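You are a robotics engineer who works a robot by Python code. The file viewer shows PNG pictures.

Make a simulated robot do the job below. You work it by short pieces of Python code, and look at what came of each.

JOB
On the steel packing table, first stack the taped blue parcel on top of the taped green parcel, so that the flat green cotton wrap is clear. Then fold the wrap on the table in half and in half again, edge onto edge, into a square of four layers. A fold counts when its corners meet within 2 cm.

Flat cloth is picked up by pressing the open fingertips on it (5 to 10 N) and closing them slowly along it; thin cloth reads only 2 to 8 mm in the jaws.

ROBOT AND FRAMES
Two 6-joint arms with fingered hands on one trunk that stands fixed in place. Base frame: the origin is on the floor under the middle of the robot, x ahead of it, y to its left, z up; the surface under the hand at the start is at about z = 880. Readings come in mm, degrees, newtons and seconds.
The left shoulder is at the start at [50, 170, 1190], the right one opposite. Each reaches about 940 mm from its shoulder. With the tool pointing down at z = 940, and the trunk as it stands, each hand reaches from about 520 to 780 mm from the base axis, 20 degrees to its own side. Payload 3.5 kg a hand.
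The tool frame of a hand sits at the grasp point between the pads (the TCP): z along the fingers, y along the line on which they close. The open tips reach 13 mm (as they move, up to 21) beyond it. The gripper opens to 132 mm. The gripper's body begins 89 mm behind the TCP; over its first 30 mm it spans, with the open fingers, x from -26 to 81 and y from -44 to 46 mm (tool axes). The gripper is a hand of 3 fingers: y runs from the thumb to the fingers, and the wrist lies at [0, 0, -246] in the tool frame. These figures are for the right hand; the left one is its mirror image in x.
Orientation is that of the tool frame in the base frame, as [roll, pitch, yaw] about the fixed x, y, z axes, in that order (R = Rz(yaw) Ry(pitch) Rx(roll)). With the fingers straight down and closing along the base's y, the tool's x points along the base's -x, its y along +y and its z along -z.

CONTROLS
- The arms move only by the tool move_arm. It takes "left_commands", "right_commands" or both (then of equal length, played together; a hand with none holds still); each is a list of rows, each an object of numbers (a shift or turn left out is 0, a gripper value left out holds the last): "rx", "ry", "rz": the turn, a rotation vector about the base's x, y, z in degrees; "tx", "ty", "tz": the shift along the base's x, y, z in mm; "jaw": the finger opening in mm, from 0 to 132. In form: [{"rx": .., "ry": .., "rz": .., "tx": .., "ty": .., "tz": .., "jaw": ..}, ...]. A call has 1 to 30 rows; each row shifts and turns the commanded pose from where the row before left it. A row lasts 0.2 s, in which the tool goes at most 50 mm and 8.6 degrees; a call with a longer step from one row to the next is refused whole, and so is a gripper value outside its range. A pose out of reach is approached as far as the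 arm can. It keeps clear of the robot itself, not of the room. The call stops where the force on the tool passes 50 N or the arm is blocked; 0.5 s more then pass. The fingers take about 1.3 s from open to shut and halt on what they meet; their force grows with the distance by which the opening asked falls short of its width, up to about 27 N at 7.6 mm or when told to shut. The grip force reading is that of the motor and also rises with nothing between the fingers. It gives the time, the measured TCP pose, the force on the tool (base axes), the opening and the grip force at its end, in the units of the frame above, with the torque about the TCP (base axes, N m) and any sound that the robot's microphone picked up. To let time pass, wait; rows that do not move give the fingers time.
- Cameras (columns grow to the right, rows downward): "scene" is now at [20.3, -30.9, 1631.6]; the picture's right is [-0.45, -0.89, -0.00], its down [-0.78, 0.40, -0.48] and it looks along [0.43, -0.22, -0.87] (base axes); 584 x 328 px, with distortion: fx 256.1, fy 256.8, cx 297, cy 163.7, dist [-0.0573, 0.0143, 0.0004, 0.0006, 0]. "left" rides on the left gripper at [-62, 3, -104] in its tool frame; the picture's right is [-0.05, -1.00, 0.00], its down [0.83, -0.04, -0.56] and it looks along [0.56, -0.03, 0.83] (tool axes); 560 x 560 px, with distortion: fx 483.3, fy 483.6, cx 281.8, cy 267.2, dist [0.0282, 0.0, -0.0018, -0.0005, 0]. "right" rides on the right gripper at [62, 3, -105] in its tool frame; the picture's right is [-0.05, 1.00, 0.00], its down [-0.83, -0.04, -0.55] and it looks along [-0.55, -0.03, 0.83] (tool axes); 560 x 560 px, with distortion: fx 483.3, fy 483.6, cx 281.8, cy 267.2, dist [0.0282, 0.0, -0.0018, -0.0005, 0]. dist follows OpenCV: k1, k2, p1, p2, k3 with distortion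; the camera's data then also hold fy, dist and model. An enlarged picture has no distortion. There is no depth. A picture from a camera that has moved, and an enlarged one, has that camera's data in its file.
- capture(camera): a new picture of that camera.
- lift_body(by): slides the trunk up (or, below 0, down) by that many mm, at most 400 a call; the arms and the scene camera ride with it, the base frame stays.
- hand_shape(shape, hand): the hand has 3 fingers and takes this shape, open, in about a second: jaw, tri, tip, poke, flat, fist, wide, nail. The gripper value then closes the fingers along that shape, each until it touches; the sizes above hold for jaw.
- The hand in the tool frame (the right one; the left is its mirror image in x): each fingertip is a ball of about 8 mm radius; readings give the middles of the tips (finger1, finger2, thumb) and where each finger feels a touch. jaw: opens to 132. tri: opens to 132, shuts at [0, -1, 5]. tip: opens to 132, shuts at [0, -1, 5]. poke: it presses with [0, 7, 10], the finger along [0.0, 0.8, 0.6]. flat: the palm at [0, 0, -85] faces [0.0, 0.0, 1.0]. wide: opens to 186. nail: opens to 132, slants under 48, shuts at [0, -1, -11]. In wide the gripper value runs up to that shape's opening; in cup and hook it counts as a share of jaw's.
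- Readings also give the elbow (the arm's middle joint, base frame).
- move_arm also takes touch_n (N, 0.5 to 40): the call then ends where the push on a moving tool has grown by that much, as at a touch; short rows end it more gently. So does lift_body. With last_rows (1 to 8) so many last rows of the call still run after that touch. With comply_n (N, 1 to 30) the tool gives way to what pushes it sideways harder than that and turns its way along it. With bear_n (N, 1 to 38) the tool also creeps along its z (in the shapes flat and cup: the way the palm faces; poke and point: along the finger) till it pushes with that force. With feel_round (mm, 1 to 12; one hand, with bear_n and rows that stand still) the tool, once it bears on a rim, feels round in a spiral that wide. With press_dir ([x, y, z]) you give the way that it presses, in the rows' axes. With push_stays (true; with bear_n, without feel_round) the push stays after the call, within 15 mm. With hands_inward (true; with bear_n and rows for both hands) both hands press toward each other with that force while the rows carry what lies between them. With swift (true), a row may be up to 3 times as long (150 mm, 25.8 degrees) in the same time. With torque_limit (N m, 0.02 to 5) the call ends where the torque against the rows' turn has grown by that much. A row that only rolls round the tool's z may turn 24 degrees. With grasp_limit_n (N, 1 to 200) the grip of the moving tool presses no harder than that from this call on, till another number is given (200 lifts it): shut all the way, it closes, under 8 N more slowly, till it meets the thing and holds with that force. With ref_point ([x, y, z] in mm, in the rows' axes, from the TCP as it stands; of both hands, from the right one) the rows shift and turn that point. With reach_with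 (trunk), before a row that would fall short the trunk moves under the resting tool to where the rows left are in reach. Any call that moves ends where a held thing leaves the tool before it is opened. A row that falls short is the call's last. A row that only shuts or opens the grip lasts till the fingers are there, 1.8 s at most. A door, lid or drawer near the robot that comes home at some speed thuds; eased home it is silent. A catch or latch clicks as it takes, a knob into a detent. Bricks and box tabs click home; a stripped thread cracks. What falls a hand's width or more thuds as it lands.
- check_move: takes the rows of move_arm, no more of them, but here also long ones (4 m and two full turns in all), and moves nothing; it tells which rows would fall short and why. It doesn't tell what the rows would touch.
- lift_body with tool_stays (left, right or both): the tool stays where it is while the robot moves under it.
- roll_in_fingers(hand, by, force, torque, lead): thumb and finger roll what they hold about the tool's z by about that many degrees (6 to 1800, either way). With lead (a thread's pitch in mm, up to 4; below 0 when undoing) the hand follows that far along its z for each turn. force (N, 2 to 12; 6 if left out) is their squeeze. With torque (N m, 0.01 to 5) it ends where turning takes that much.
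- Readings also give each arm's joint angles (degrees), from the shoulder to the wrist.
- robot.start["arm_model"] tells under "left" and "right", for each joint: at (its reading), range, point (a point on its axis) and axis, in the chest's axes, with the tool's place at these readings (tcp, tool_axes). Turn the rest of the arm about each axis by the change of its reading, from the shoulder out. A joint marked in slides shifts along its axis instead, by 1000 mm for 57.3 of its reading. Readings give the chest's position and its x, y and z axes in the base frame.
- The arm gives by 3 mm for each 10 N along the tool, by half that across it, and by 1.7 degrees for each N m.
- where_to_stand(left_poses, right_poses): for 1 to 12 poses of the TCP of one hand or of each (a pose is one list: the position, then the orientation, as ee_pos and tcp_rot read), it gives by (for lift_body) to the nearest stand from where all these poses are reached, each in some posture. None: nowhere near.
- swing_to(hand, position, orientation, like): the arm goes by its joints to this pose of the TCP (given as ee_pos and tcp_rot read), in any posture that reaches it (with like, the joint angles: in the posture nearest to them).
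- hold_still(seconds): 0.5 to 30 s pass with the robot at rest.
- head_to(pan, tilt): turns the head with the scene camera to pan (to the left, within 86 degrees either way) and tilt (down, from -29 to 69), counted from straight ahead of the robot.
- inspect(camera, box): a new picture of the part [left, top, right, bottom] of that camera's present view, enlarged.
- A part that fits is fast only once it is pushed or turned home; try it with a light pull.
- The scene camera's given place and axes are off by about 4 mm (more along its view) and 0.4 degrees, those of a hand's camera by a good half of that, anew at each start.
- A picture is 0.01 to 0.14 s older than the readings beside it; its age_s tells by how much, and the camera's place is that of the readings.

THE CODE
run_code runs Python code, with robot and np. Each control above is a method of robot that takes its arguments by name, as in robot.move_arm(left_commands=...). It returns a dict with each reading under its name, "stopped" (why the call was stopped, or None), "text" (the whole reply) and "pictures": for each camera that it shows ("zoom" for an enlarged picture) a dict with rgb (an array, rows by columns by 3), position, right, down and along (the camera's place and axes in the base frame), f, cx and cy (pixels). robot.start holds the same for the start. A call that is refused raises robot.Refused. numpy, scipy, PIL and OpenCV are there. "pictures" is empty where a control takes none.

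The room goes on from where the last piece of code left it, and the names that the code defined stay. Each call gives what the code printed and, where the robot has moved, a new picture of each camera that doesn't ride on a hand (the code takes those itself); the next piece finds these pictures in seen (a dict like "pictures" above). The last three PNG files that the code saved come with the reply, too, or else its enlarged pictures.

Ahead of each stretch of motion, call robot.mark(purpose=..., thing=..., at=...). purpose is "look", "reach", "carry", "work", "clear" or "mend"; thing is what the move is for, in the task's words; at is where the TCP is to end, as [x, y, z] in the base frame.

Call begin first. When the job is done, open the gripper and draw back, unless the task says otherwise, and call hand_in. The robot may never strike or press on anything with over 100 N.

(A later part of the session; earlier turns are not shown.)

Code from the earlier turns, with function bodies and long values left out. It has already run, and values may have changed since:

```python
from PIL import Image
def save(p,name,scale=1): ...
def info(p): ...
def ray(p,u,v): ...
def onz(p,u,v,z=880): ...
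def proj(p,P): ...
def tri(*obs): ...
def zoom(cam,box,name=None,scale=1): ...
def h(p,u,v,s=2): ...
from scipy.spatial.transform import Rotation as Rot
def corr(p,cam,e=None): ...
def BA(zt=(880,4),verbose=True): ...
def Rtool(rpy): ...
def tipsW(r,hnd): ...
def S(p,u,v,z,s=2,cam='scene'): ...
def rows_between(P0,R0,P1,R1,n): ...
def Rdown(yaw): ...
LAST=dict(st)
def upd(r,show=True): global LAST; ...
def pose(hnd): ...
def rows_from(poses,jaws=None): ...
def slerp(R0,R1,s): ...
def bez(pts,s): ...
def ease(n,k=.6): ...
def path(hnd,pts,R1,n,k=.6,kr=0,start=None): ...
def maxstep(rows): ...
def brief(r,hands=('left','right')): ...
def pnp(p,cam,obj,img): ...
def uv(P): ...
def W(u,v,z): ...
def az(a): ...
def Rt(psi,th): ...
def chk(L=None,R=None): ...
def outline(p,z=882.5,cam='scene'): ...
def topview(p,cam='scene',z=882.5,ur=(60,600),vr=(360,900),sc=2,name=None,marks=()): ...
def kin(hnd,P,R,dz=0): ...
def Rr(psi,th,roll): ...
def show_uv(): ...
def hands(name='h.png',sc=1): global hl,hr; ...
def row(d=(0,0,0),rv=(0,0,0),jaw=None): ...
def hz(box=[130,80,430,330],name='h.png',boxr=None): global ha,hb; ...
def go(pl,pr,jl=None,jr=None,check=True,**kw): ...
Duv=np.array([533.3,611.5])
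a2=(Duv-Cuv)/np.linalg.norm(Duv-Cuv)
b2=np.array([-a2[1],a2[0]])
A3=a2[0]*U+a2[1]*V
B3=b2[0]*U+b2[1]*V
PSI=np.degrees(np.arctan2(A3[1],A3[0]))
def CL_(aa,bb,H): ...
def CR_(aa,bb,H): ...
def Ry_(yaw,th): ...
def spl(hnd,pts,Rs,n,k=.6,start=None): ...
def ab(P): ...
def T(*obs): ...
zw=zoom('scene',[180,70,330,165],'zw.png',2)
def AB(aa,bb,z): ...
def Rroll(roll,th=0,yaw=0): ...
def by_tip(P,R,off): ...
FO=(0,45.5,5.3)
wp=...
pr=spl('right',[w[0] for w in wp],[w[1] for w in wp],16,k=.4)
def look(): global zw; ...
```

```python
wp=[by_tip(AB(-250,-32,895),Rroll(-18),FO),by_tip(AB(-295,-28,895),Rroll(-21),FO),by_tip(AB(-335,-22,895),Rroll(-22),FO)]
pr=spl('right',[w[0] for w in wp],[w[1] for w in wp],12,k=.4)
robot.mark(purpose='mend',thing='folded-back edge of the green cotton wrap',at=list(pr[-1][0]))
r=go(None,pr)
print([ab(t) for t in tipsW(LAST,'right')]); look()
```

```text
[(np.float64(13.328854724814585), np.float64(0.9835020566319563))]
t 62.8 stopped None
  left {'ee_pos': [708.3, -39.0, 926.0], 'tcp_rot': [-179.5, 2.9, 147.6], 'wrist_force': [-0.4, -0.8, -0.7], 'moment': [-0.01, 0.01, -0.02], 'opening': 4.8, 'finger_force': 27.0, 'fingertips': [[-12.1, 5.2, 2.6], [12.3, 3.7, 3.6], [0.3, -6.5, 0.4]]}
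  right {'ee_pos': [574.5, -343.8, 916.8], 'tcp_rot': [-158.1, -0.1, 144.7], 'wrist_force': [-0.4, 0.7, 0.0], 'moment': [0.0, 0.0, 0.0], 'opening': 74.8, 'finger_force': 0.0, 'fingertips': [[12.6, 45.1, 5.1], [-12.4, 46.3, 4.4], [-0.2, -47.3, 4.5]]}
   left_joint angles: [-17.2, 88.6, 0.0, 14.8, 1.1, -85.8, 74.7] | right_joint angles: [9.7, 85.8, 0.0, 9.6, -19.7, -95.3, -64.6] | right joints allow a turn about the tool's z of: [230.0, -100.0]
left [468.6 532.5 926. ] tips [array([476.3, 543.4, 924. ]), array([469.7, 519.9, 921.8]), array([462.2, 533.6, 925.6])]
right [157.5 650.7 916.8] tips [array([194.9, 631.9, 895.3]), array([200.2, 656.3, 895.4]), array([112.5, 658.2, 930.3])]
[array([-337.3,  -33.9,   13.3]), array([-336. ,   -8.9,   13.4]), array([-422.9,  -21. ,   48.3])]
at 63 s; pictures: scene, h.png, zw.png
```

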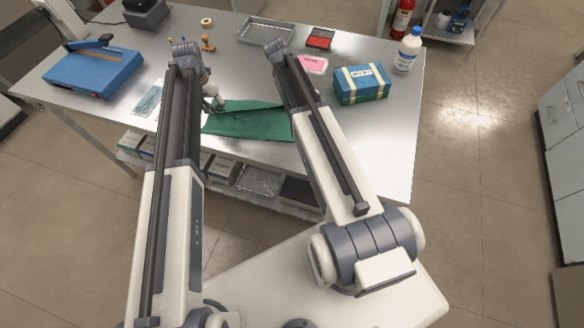

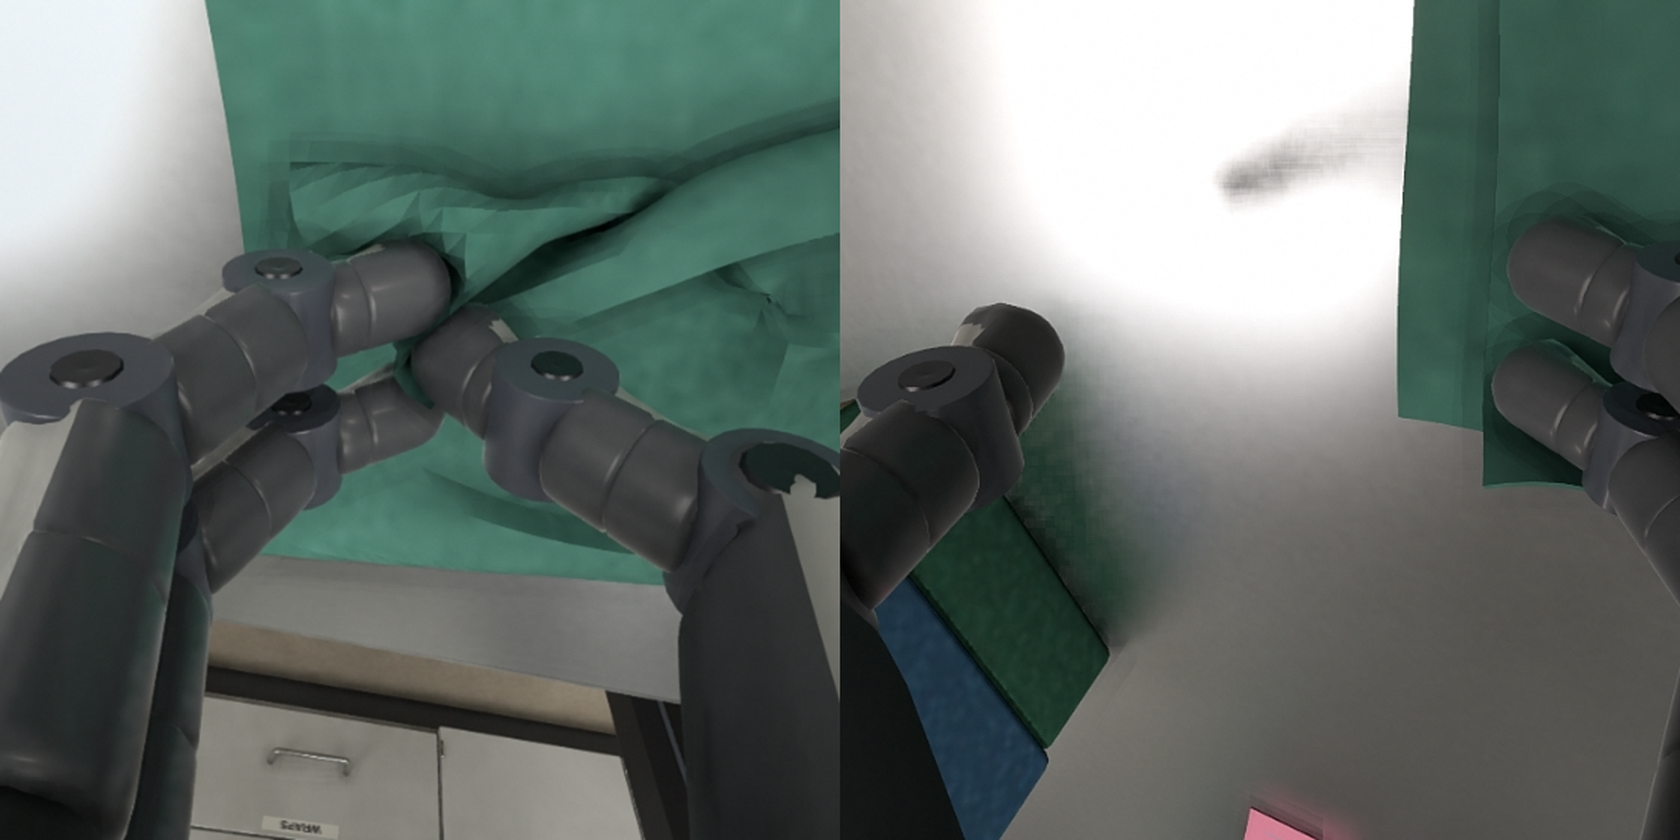

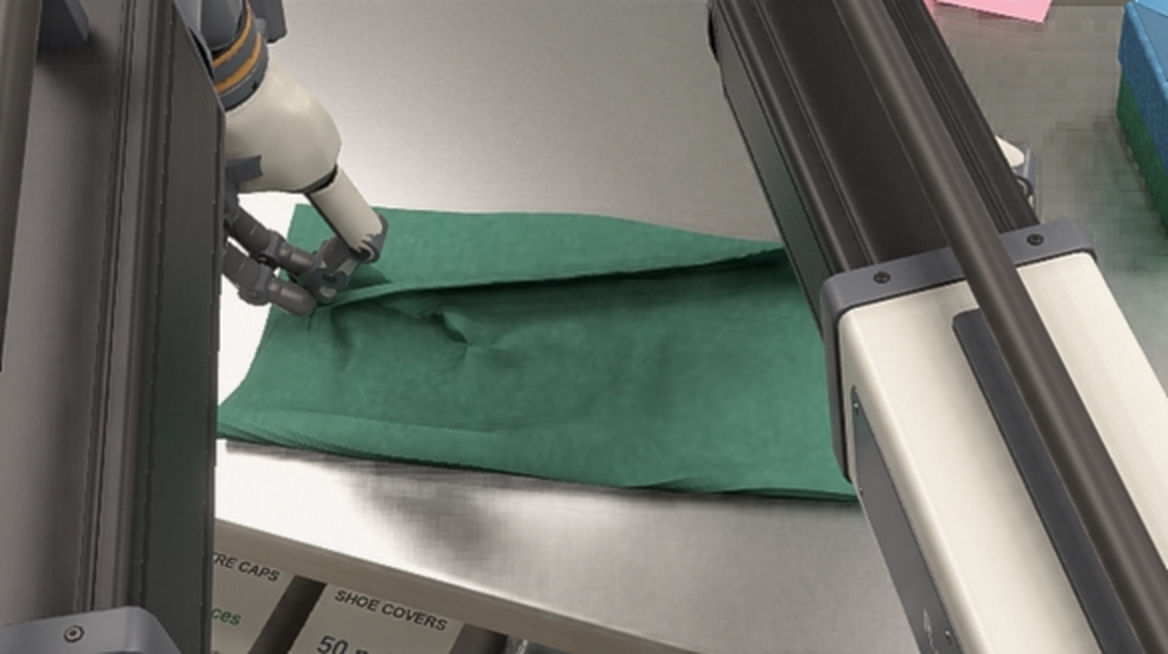

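```python
print('C',ab(S(hr,1398-840,416,882.5,s=1.5,cam='right')),'side',ab(S(hr,1414-840,0,882.5,s=1.5,cam='right')))
for z in (884,894,904): print(z,'top corner',ab(S(hr,1483-840,487,z,s=1.5,cam='right')),'side',ab(S(hr,1499-840,30,z,s=1.5,cam='right')),ab(S(hr,1485-840,330,z,s=1.5,cam='right')))
print('D',ab(S(zw,296,204,882.5)),'crease',[ab(S(zw,*p,885)) for p in [(220,437),(400,458),(560,480),(700,492),(855,501)]])
_=topview(zw,ur=(100,580),vr=(400,720),sc=2.4,z=885,name='top.png')
hr2=zoom('right',[340,160,560,380],'r.png',2)
```

```text
C [-365.4   11.8    0.5] side [-367.3  -68.1    0.5]
884 top corner [-345.4   25.5    2. ] side [-353.5  -64.     2. ] [-349.4  -12.7    2. ]
894 top corner [-344.9   17.3   12. ] side [-352.4  -65.3   12. ] [-348.6  -18.    12. ]
904 top corner [-344.4    9.1   22. ] side [-351.3  -66.5   22. ] [-347.8  -23.2   22. ]
D [-1.8  0.4  0.5] crease [array([ -13.6, -166.4,    3. ]), array([-111.9, -166.4,    3. ]), array([-198.4, -168.5,    3. ]), array([-272.1, -165.8,    3. ]), array([-352.4, -160.3,    3. ])]
at 63 s; pictures: top.png, r.png
```

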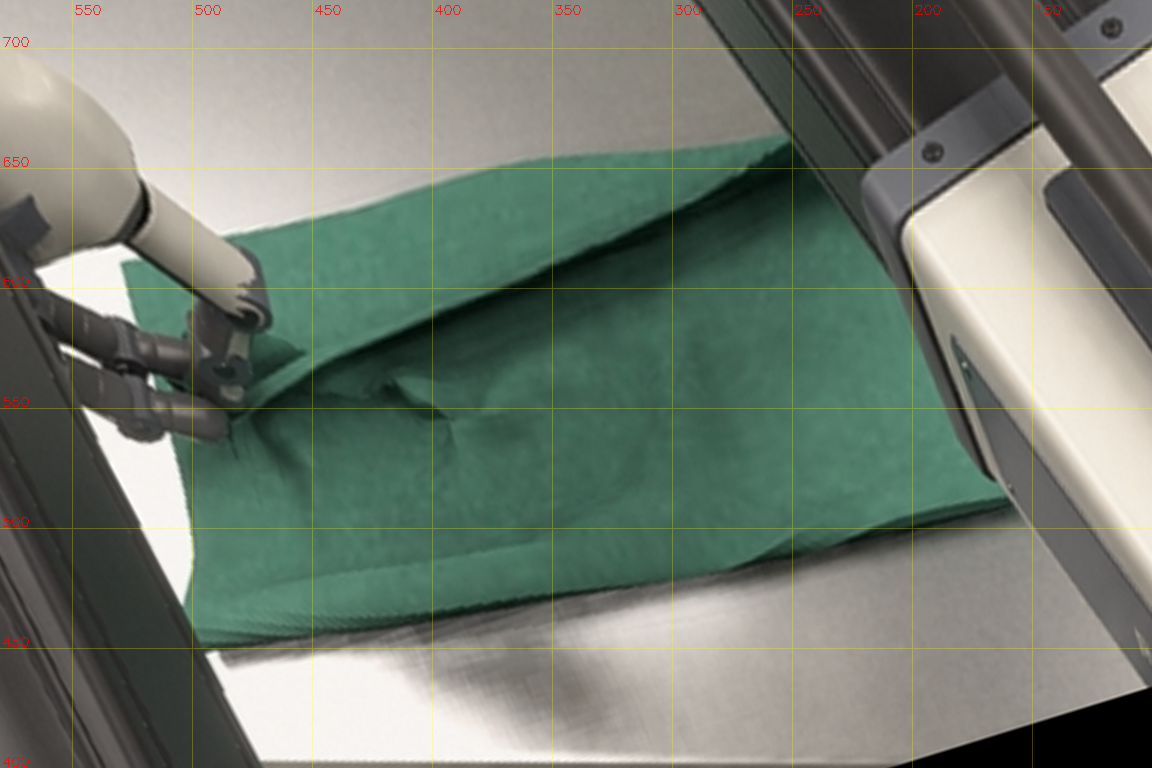

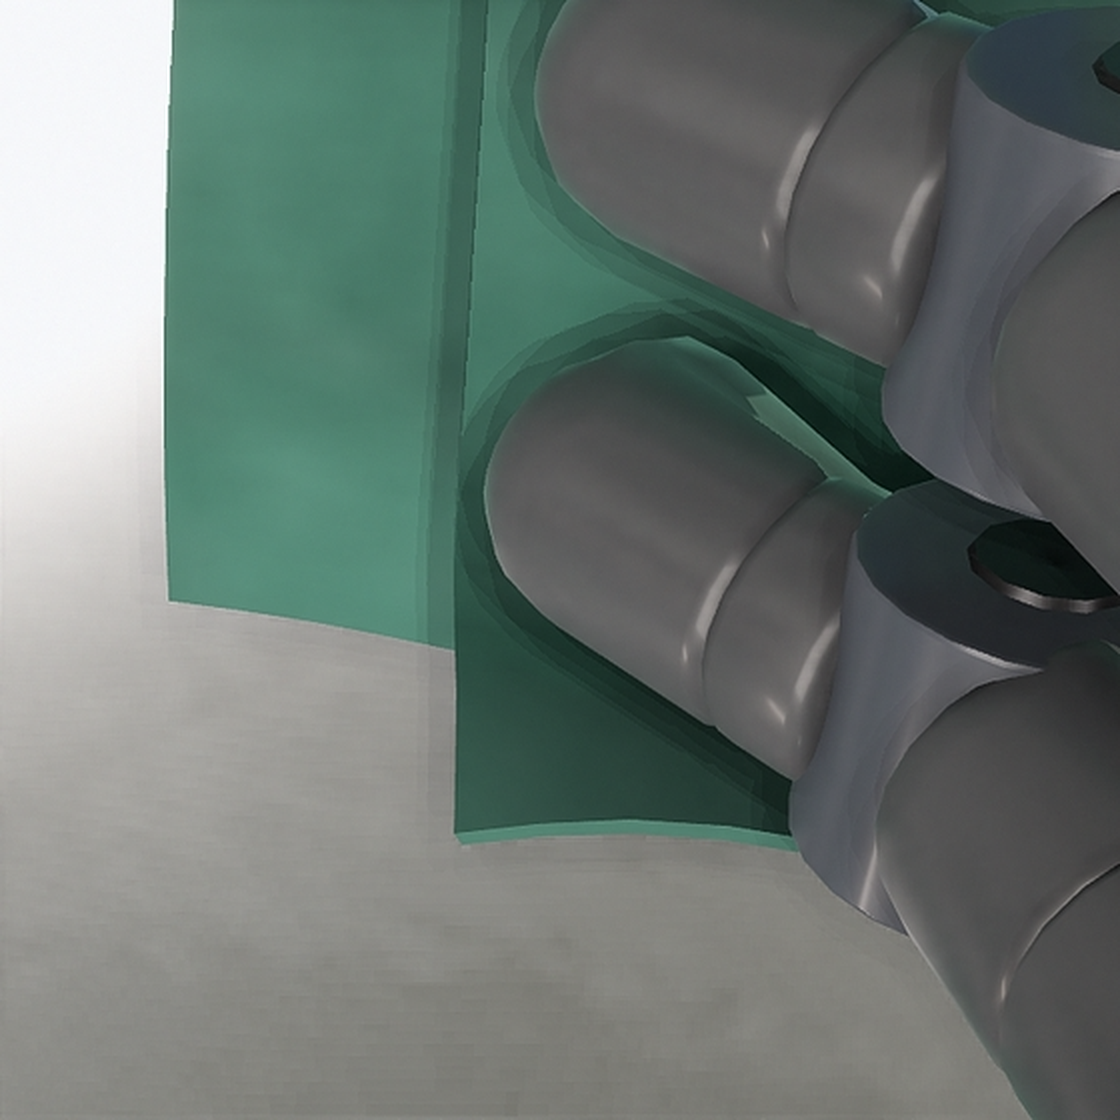

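```python
robot.mark(purpose='clear',thing='left corner of the green cotton wrap',at=list(AB(-75,-85,965)))
r=brief(robot.move_arm(left_commands=[dict(jaw=50)]),['left'])
pl=path('left',[AB(-55,-88,950),AB(-80,-80,965)],Rroll(4,5),5,k=.5)
r=go(pl,None,jl=[60,70,75,75,75]); look()
_=topview(zw,ur=(100,580),vr=(400,720),sc=2.4,z=885,name='top.png')
```

```text
t 63.8 stopped None
  left {'ee_pos': [708.2, -39.0, 926.0], 'tcp_rot': [-179.5, 2.9, 147.6], 'wrist_force': [-0.1, -0.2, -0.4], 'moment': [0.0, 0.0, 0.03], 'opening': 49.9, 'finger_force': 0.1, 'fingertips': [[-12.4, 33.1, 5.1], [11.8, 32.2, 5.4], [0.3, -34.5, 4.2]]}
   left_mean force: [-0.06, -0.05, 0.1] | left_joint angles: [-17.2, 88.6, 0.0, 14.8, 1.1, -85.8, 74.7] | right_mean force: [-0.32, 0.14, 0.07] | right_joint angles: [9.7, 85.8, 0.0, 9.6, -19.7, -95.3, -64.6] | left joints allow a turn about the tool's z of: [240.0, -90.0]
[(np.float64(12.18727938046572), np.float64(1.1556986737016275))]
t 65.2 stopped None
  left {'ee_pos': [700.0, -69.2, 963.8], 'tcp_rot': [175.7, 5.1, 144.5], 'wrist_force': [-1.3, -0.7, -0.7], 'moment': [0.0, 0.01, -0.02], 'opening': 75.4, 'finger_force': 0.0, 'fingertips': [[-12.4, 44.9, 5.4], [12.2, 45.4, 5.3], [0.8, -46.7, 3.7]]}
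  right {'ee_pos': [574.5, -343.8, 916.8], 'tcp_rot': [-158.1, -0.1, 144.7], 'wrist_force': [-0.1, 0.2, 0.4], 'moment': [0.01, 0.02, 0.02], 'opening': 74.8, 'finger_force': 0.0, 'fingertips': [[12.6, 45.1, 5.1], [-12.5, 45.0, 4.3], [-0.2, -47.3, 4.5]]}
   left_joint angles: [-21.2, 91.8, 0.0, 14.0, -2.9, -85.8, 76.0] | right_joint angles: [9.7, 85.8, 0.0, 9.6, -19.7, -95.3, -64.6] | left joints allow a turn about the tool's z of: [240.0, -90.0]
left [441.3 547.8 963.8] tips [array([487.9, 553.1, 962.9]), array([484.5, 528.8, 960.8]), array([395.5, 554.9, 956.6])]
right [157.5 650.7 916.8] tips [array([194.9, 631.9, 895.3]), array([199.1, 656.6, 896. ]), array([112.5, 658.2, 930.3])]
at 65 s; pictures: scene, h.png, zw.png, top.png
```

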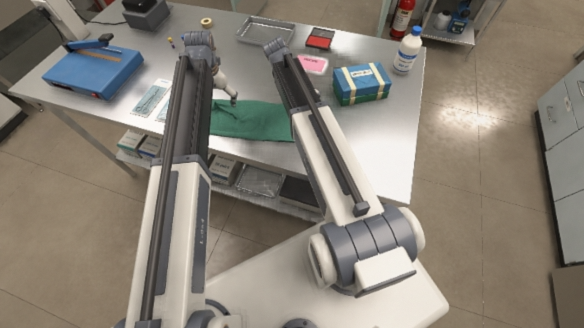

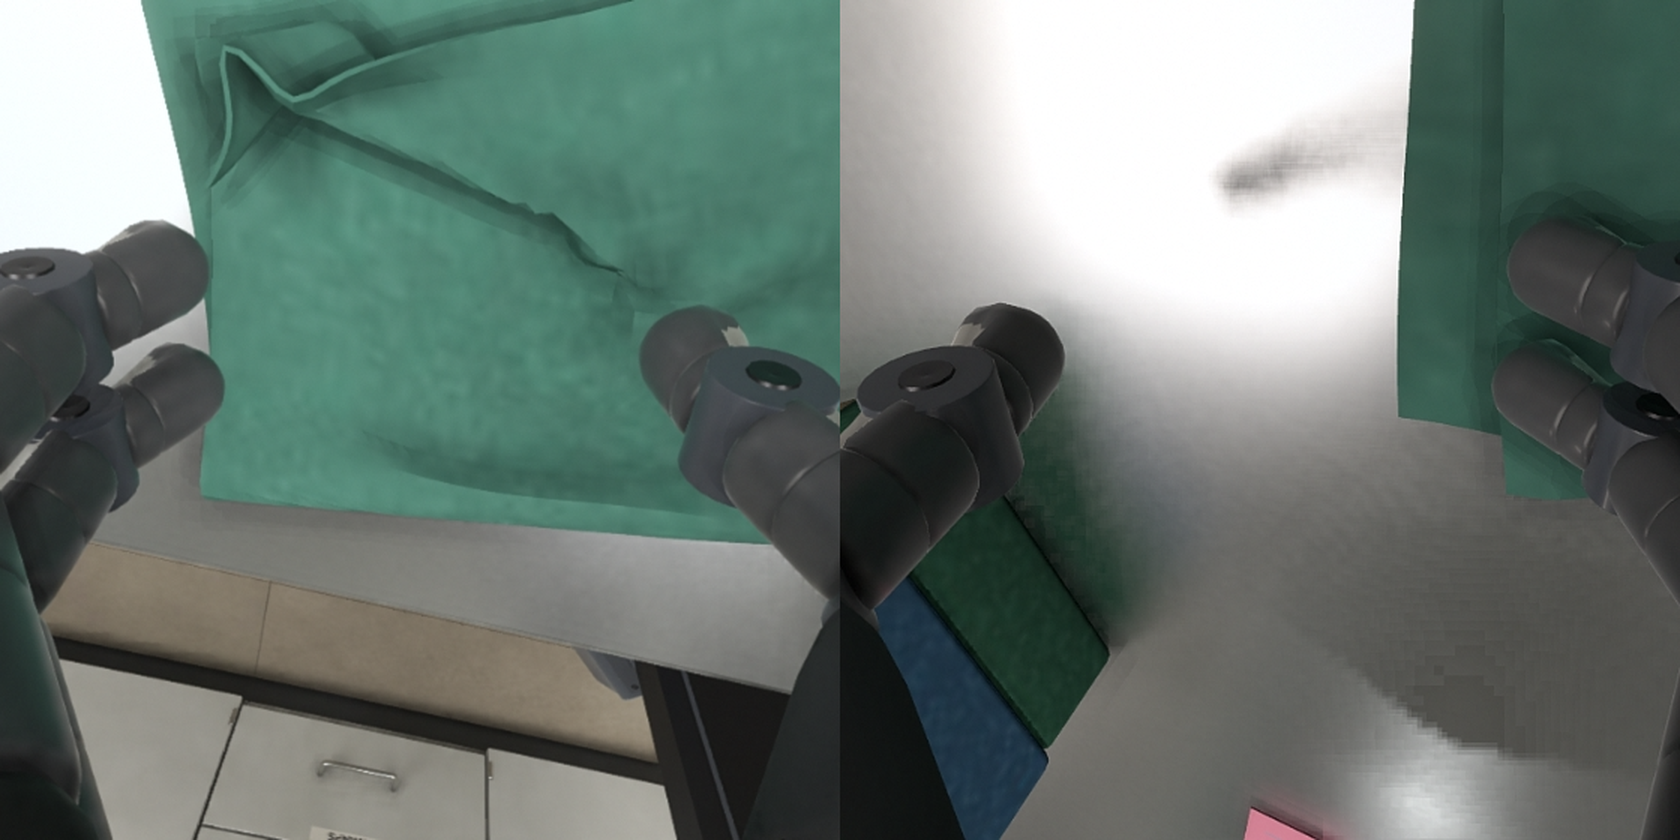

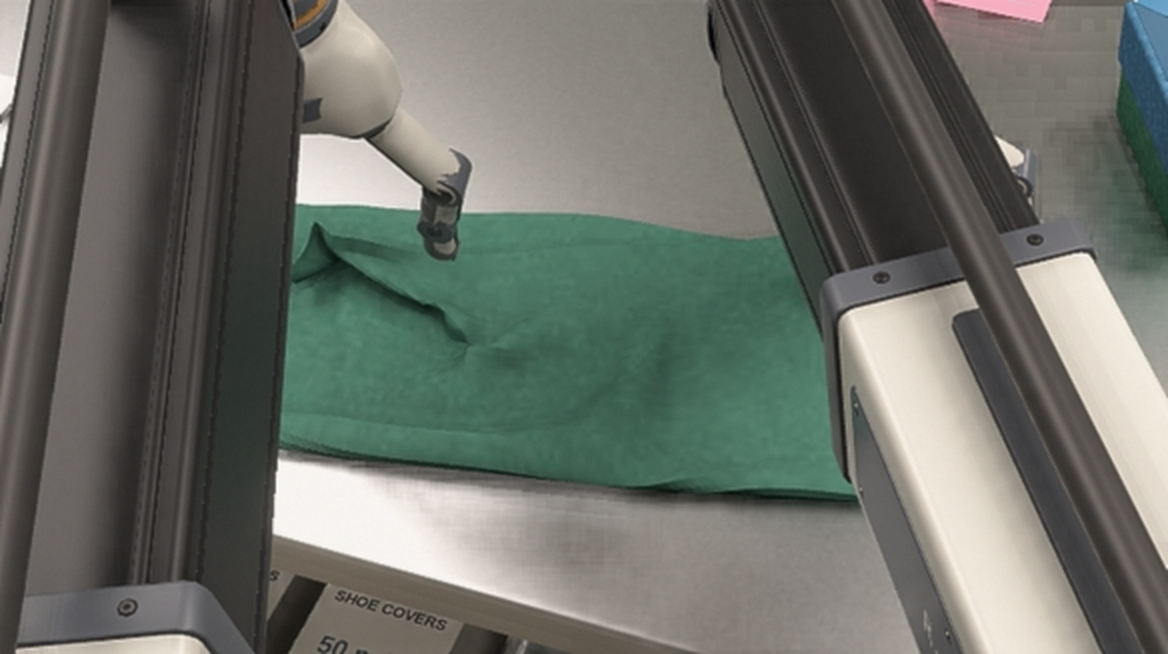

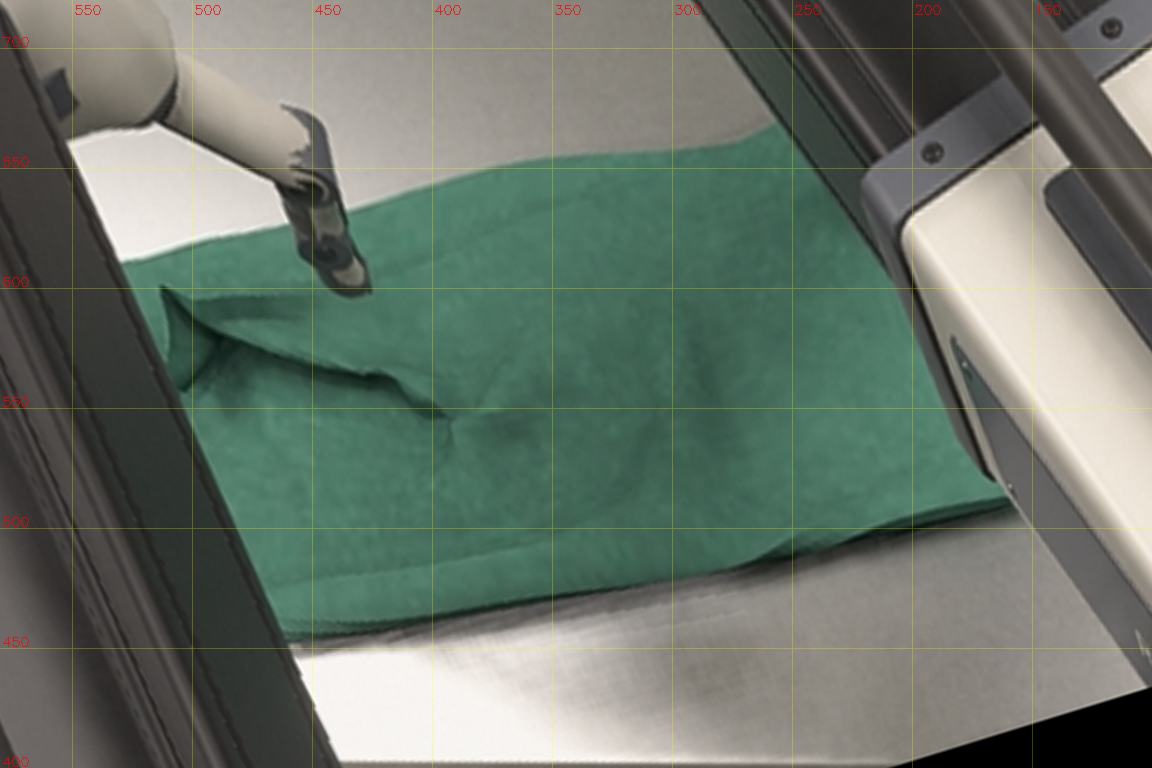

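```python
hl2=zoom('left',[80,0,300,220],'l.png',2)
hl3=zoom('left',[230,30,470,270],'l2.png',2)
za=zoom('scene',[207,90,255,125],'za.png',2)
print('corner',T(('scene',zw,316,223,2),('left',hl,228,48,1.5)))
print('notch',T(('scene',zw,336,257,2),('left',hl,294,101,1.5)))
print('pleat end',T(('scene',zw,466,344,2),('left',hl,625,273,1.5)))
print('pleat mid',T(('scene',zw,437,306,2),('left',hl,545,213,1.5)))
print('side',ab(S(hl,210,188,885,s=1.5,cam='left')),'bottom side',ab(S(hl,142,0,882.5,s=1.5,cam='left')),'crease',ab(S(hl,200,496,888,s=1.5,cam='left')),'top edge',ab(S(hl,630,2,885,s=1.5,cam='left')))
print('R top corner',ab(S(hr,1506-840,496,883,s=1.5,cam='right')),'C',ab(S(hr,1398-840,416,882.5,s=1.5,cam='right')))
```

```text
corner (array([-34.6, -37.4,  30.1]), [0.1, 0.1])
notch (array([-44.9, -48.1,  16.1]), [0.2, 0.2])
pleat end (array([-128. ,  -87.2,    3.2]), [1.3, 1.3])
pleat mid (array([-106.2,  -70. ,   10.1]), [1.1, 1.1])
side [-18.8 -72.2   3. ] bottom side [ -5.8 -30.6   0.5] crease [  -7.7 -170.     6. ] top edge [-118.4  -24.8    3. ]
R top corner [-340.4   27.6    1. ] C [-365.3   11.9    0.5]
at 65 s; pictures: l.png, l2.png, za.png
```

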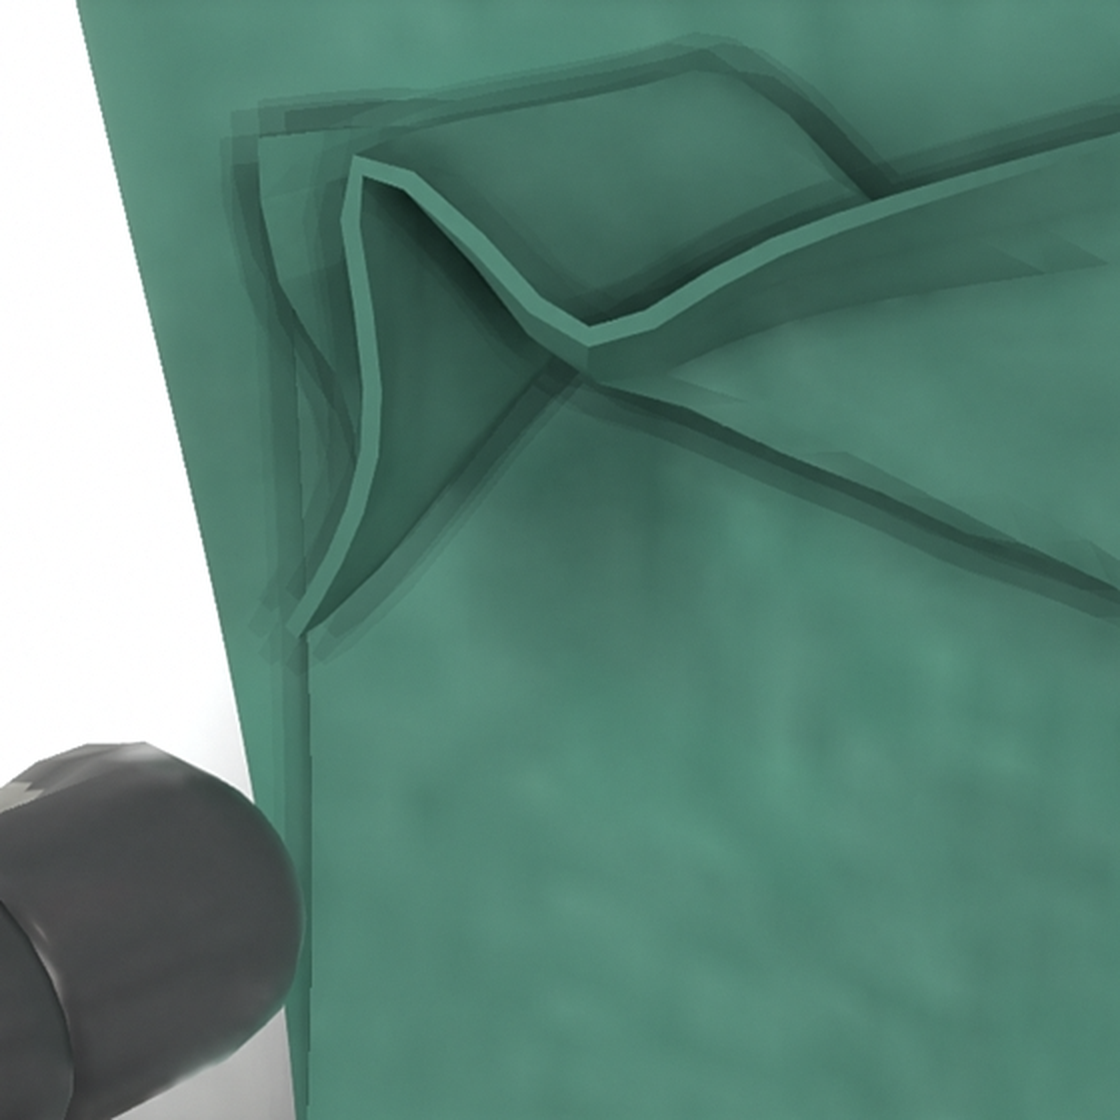

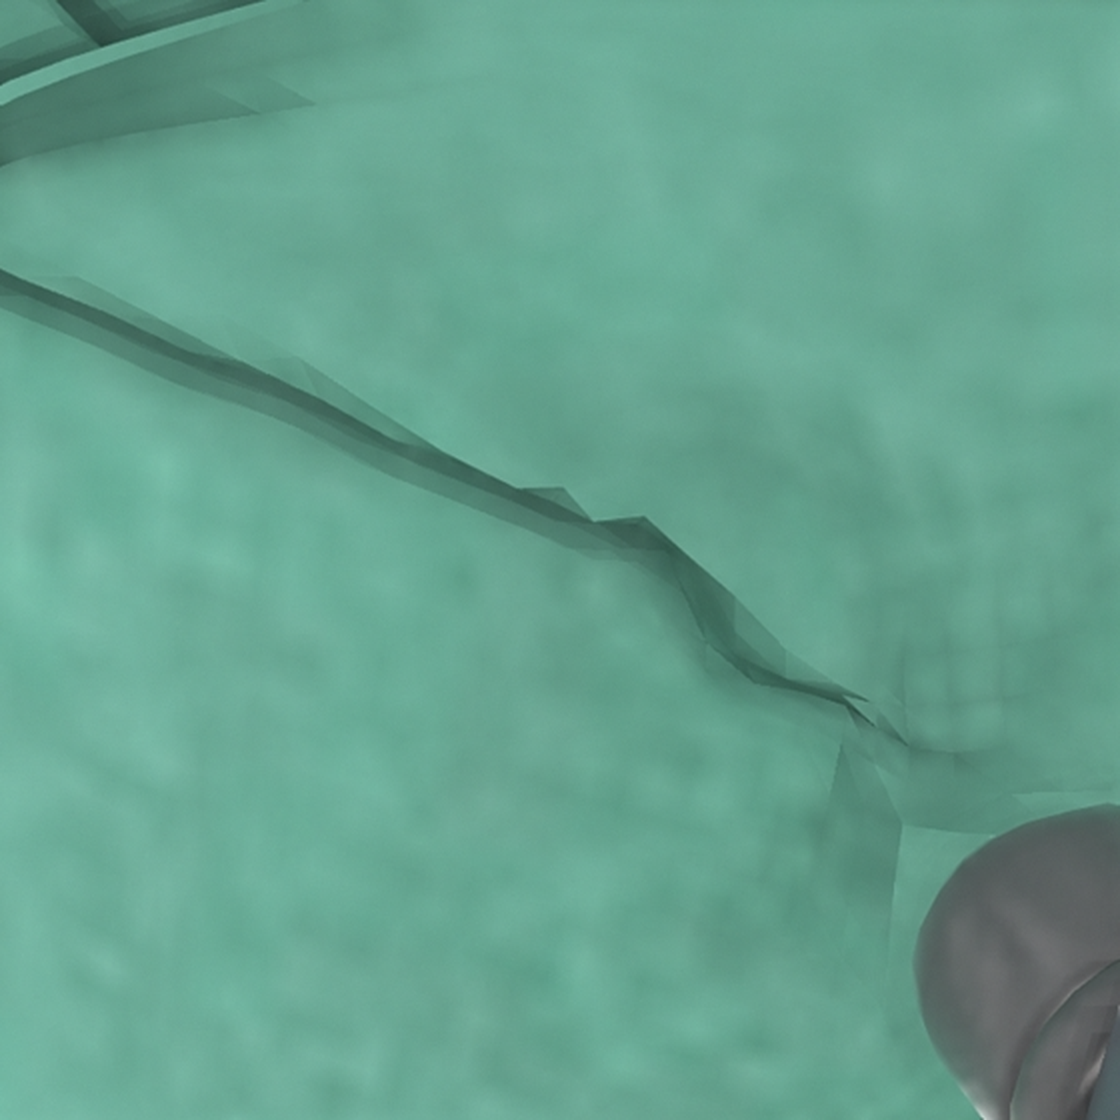

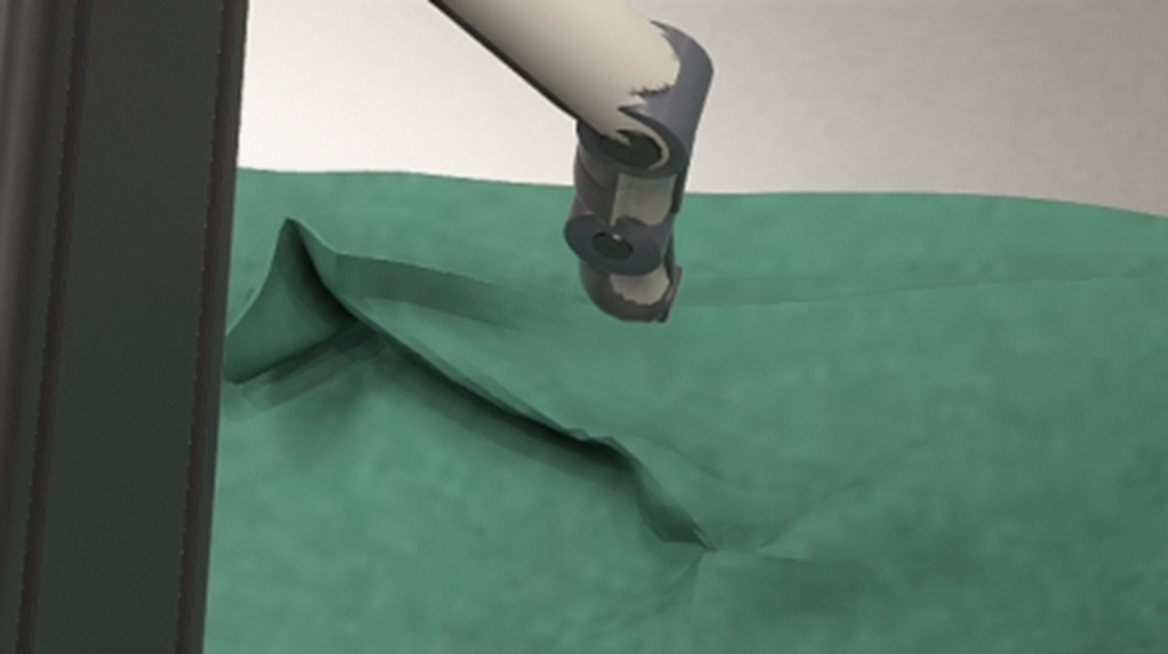

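```python
print('apex',T(('scene',za,290,219,2),('left',hl2,358,160,2)))
print('corner',T(('scene',za,228,378,2),('left',hl2,298,632,2)))
print('corner2',T(('scene',za,238,383,2),('left',hl2,315,628,2)))
print('base',T(('scene',za,357,322,2),('left',hl2,560,378,2)))
print('notch',T(('scene',za,335,262,2),('left',hl2,590,332,2)),T(('scene',za,330,285,2),('left',hl2,590,332,2)))
for z in (886,892,898,904): print(z,ab(S(hl2,298,632,z,cam='left')),proj(corr(za,'scene'),S(hl2,298,632,z,cam='left'))*2,'| mid',ab(S(hl2,370,400,z+10,cam='left')),proj(corr(za,'scene'),S(hl2,370,400,z+10,cam='left'))*2)
print('cusp',ab(S(hl2,260,135,888,cam='left')),ab(S(hl2,700,70,888,cam='left')),ab(S(hl2,875,195,886,cam='left')))
print(ab(hl2['position']))
zz=zoom('scene',[208,98,232,114]); Image.fromarray(zz['rgb']).resize((1168,654),Image.BICUBIC).save('za2.png')
im=np.clip((hl2['rgb'].astype(float)[...,1]-70)*3,0,255).astype(np.uint8); Image.fromarray(im[:380,80:480]).resize((1200,1140),Image.BICUBIC).save('l.png')
```

```text
apex (array([-34.1, -37.1,  30. ]), [0.1, 0.1])
corner (array([-24.8, -68.3,  16.4]), [1.8, 1.8])
corner2 (array([-26. , -68.2,  15. ]), [2.2, 2.2])
base (array([-45. , -49.8,  15.3]), [2.7, 2.7])
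notch (array([-47. , -46.2,  29.2]), [0.7, 0.7]) (array([-45.1, -47.2,  23.1]), [1.2, 1.2])
886 [-18.6 -71.8   4. ] [202.  425.6] | mid [-28.6 -53.2  14. ] [262.3 328.6]
892 [-20.7 -70.3  10. ] [205.2 401.8] | mid [-30.6 -52.3  20. ] [263.9 306.2]
898 [-22.9 -68.9  16. ] [208.5 377.8] | mid [-32.5 -51.4  26. ] [265.6 283.6]
904 [-25.  -67.5  22. ] [211.8 353.5] | mid [-34.4 -50.5  32. ] [267.3 260.8]
cusp [-19.6 -37.5   6. ] [-50.4 -31.8   6. ] [-62.2 -38.9   4. ]
[-85.8 -26.  192.8]
at 65 s; pictures: za2.png, l.png
```

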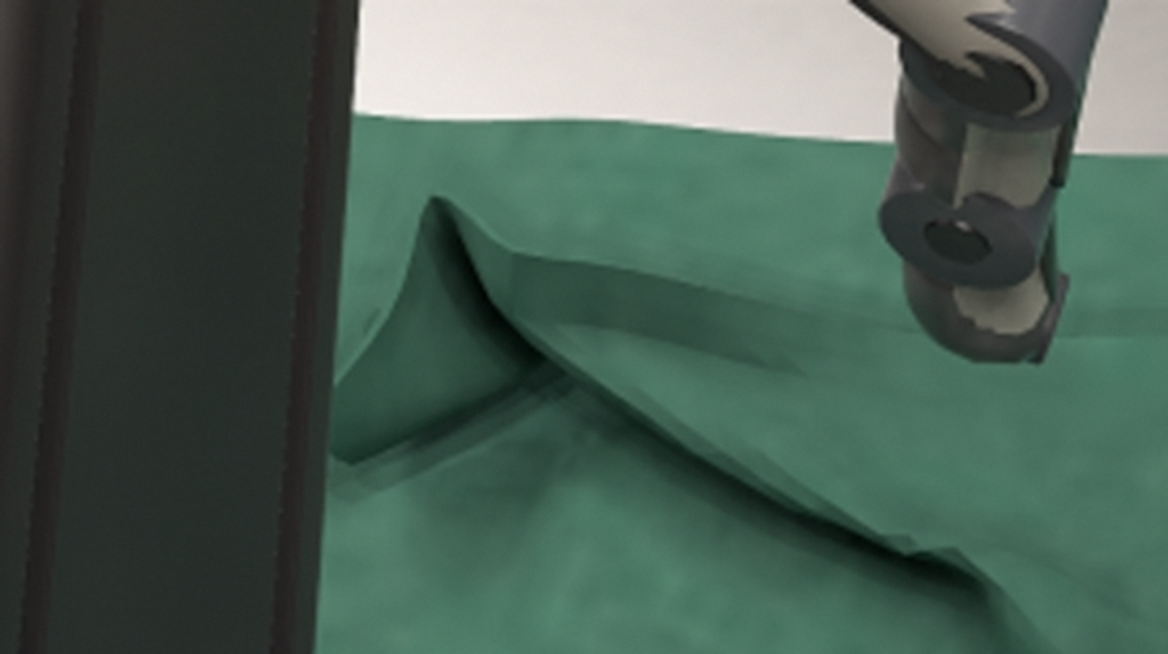

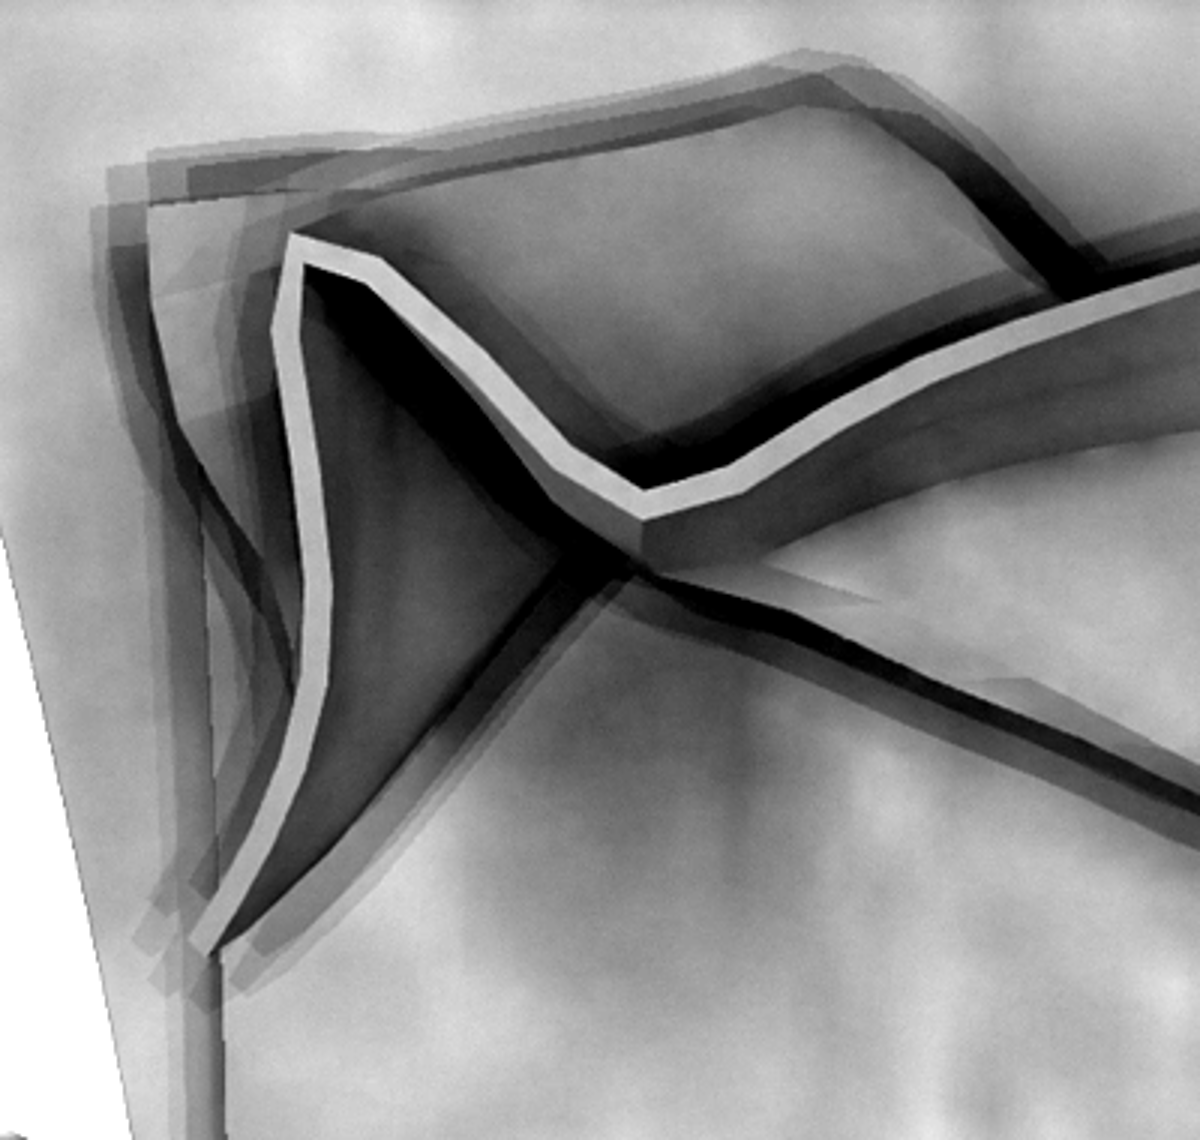

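```python
RL=Rt(PSI-19,14)
tgt=AB(-27.3,-56.7,899)-RL[:,2]*4.5
pl=path('left',[tgt+[0,0,60]-A3*12,tgt+[0,0,40],tgt],RL,11,k=.6,kr=.6)
F1=(12,30.5,5.2)
RR=Rroll(-15,6)
e=by_tip(AB(-332,21,894),RR,F1)
pr=path('right',[pose('right')[0]+[0,0,14],e[0]+[0,0,16],e[0]],RR,11,k=.6,kr=.6)
print([kin('left',*p) for p in pl][::2],[kin('right',*p) for p in pr][::2])
robot.mark(purpose='mend',thing='top corners of the green cotton wrap',at=list(tgt))
r=go(pl,pr,jl=[62,50,40,32]+[32]*7,jr=[75,68,60,52,45]+[45]*6)
print([ab(t) for t in tipsW(LAST,'left')],[ab(t) for t in tipsW(LAST,'right')]); look()
```

```text
[(667, 86), (673, 85), (680, 83), (683, 80), (683, 78), (683, 76)] [(588, 95), (585, 95), (590, 93), (600, 91), (609, 89), (610, 87)]
[(np.float64(9.98651857967127), np.float64(2.57841906483843)), (np.float64(10.026226179857725), np.float64(1.0852241967113412))]
t 67.8 stopped None
  left {'ee_pos': [747.0, -35.4, 904.0], 'tcp_rot': [-179.9, 13.9, 125.6], 'wrist_force': [-0.6, -0.1, -0.3], 'moment': [0.01, 0.0, 0.03], 'opening': 32.3, 'finger_force': 0.1, 'fingertips': [[-12.1, 23.6, 5.1], [12.0, 23.5, 5.1], [0.3, -25.4, 3.7]]}
  right {'ee_pos': [628.5, -360.5, 909.2], 'tcp_rot': [-164.4, 5.8, 146.5], 'wrist_force': [-0.2, 1.0, 0.1], 'moment': [-0.02, 0.02, 0.0], 'opening': 44.3, 'finger_force': 0.0, 'fingertips': [[11.4, 29.9, 5.3], [-12.5, 31.2, 5.0], [-0.6, -32.0, 4.1]]}
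   left_joint angles: [-13.3, 86.2, 0.0, 15.0, 9.5, -75.8, 47.4] | right_joint angles: [11.6, 85.9, 0.0, 10.8, -16.6, -86.6, -66.0] | left joints allow a turn about the tool's z of: [220.0, -120.0] | right joints allow a turn about the tool's z of: [230.0, -100.0]
left [498.3 557.6 904. ] tips [array([519.3, 574.5, 901.9]), array([523.3, 551.4, 896.1]), array([473.2, 553.8, 900.4])]
right [183.4 701.  909.2] tips [array([208.4, 685.9, 895. ]), array([214.2, 709. , 897.3]), array([152.1, 707.2, 913.9])]
[array([ -7.9, -38.8,  19.9]), array([ -0.3, -60.9,  14.1]), array([-50.1, -66.5,  18.4])] [array([-332.7,   21.6,   13. ]), array([-330.6,   45.3,   15.3]), array([-391.6,   33.6,   31.9])]
at 68 s; pictures: scene, h.png, zw.png
```

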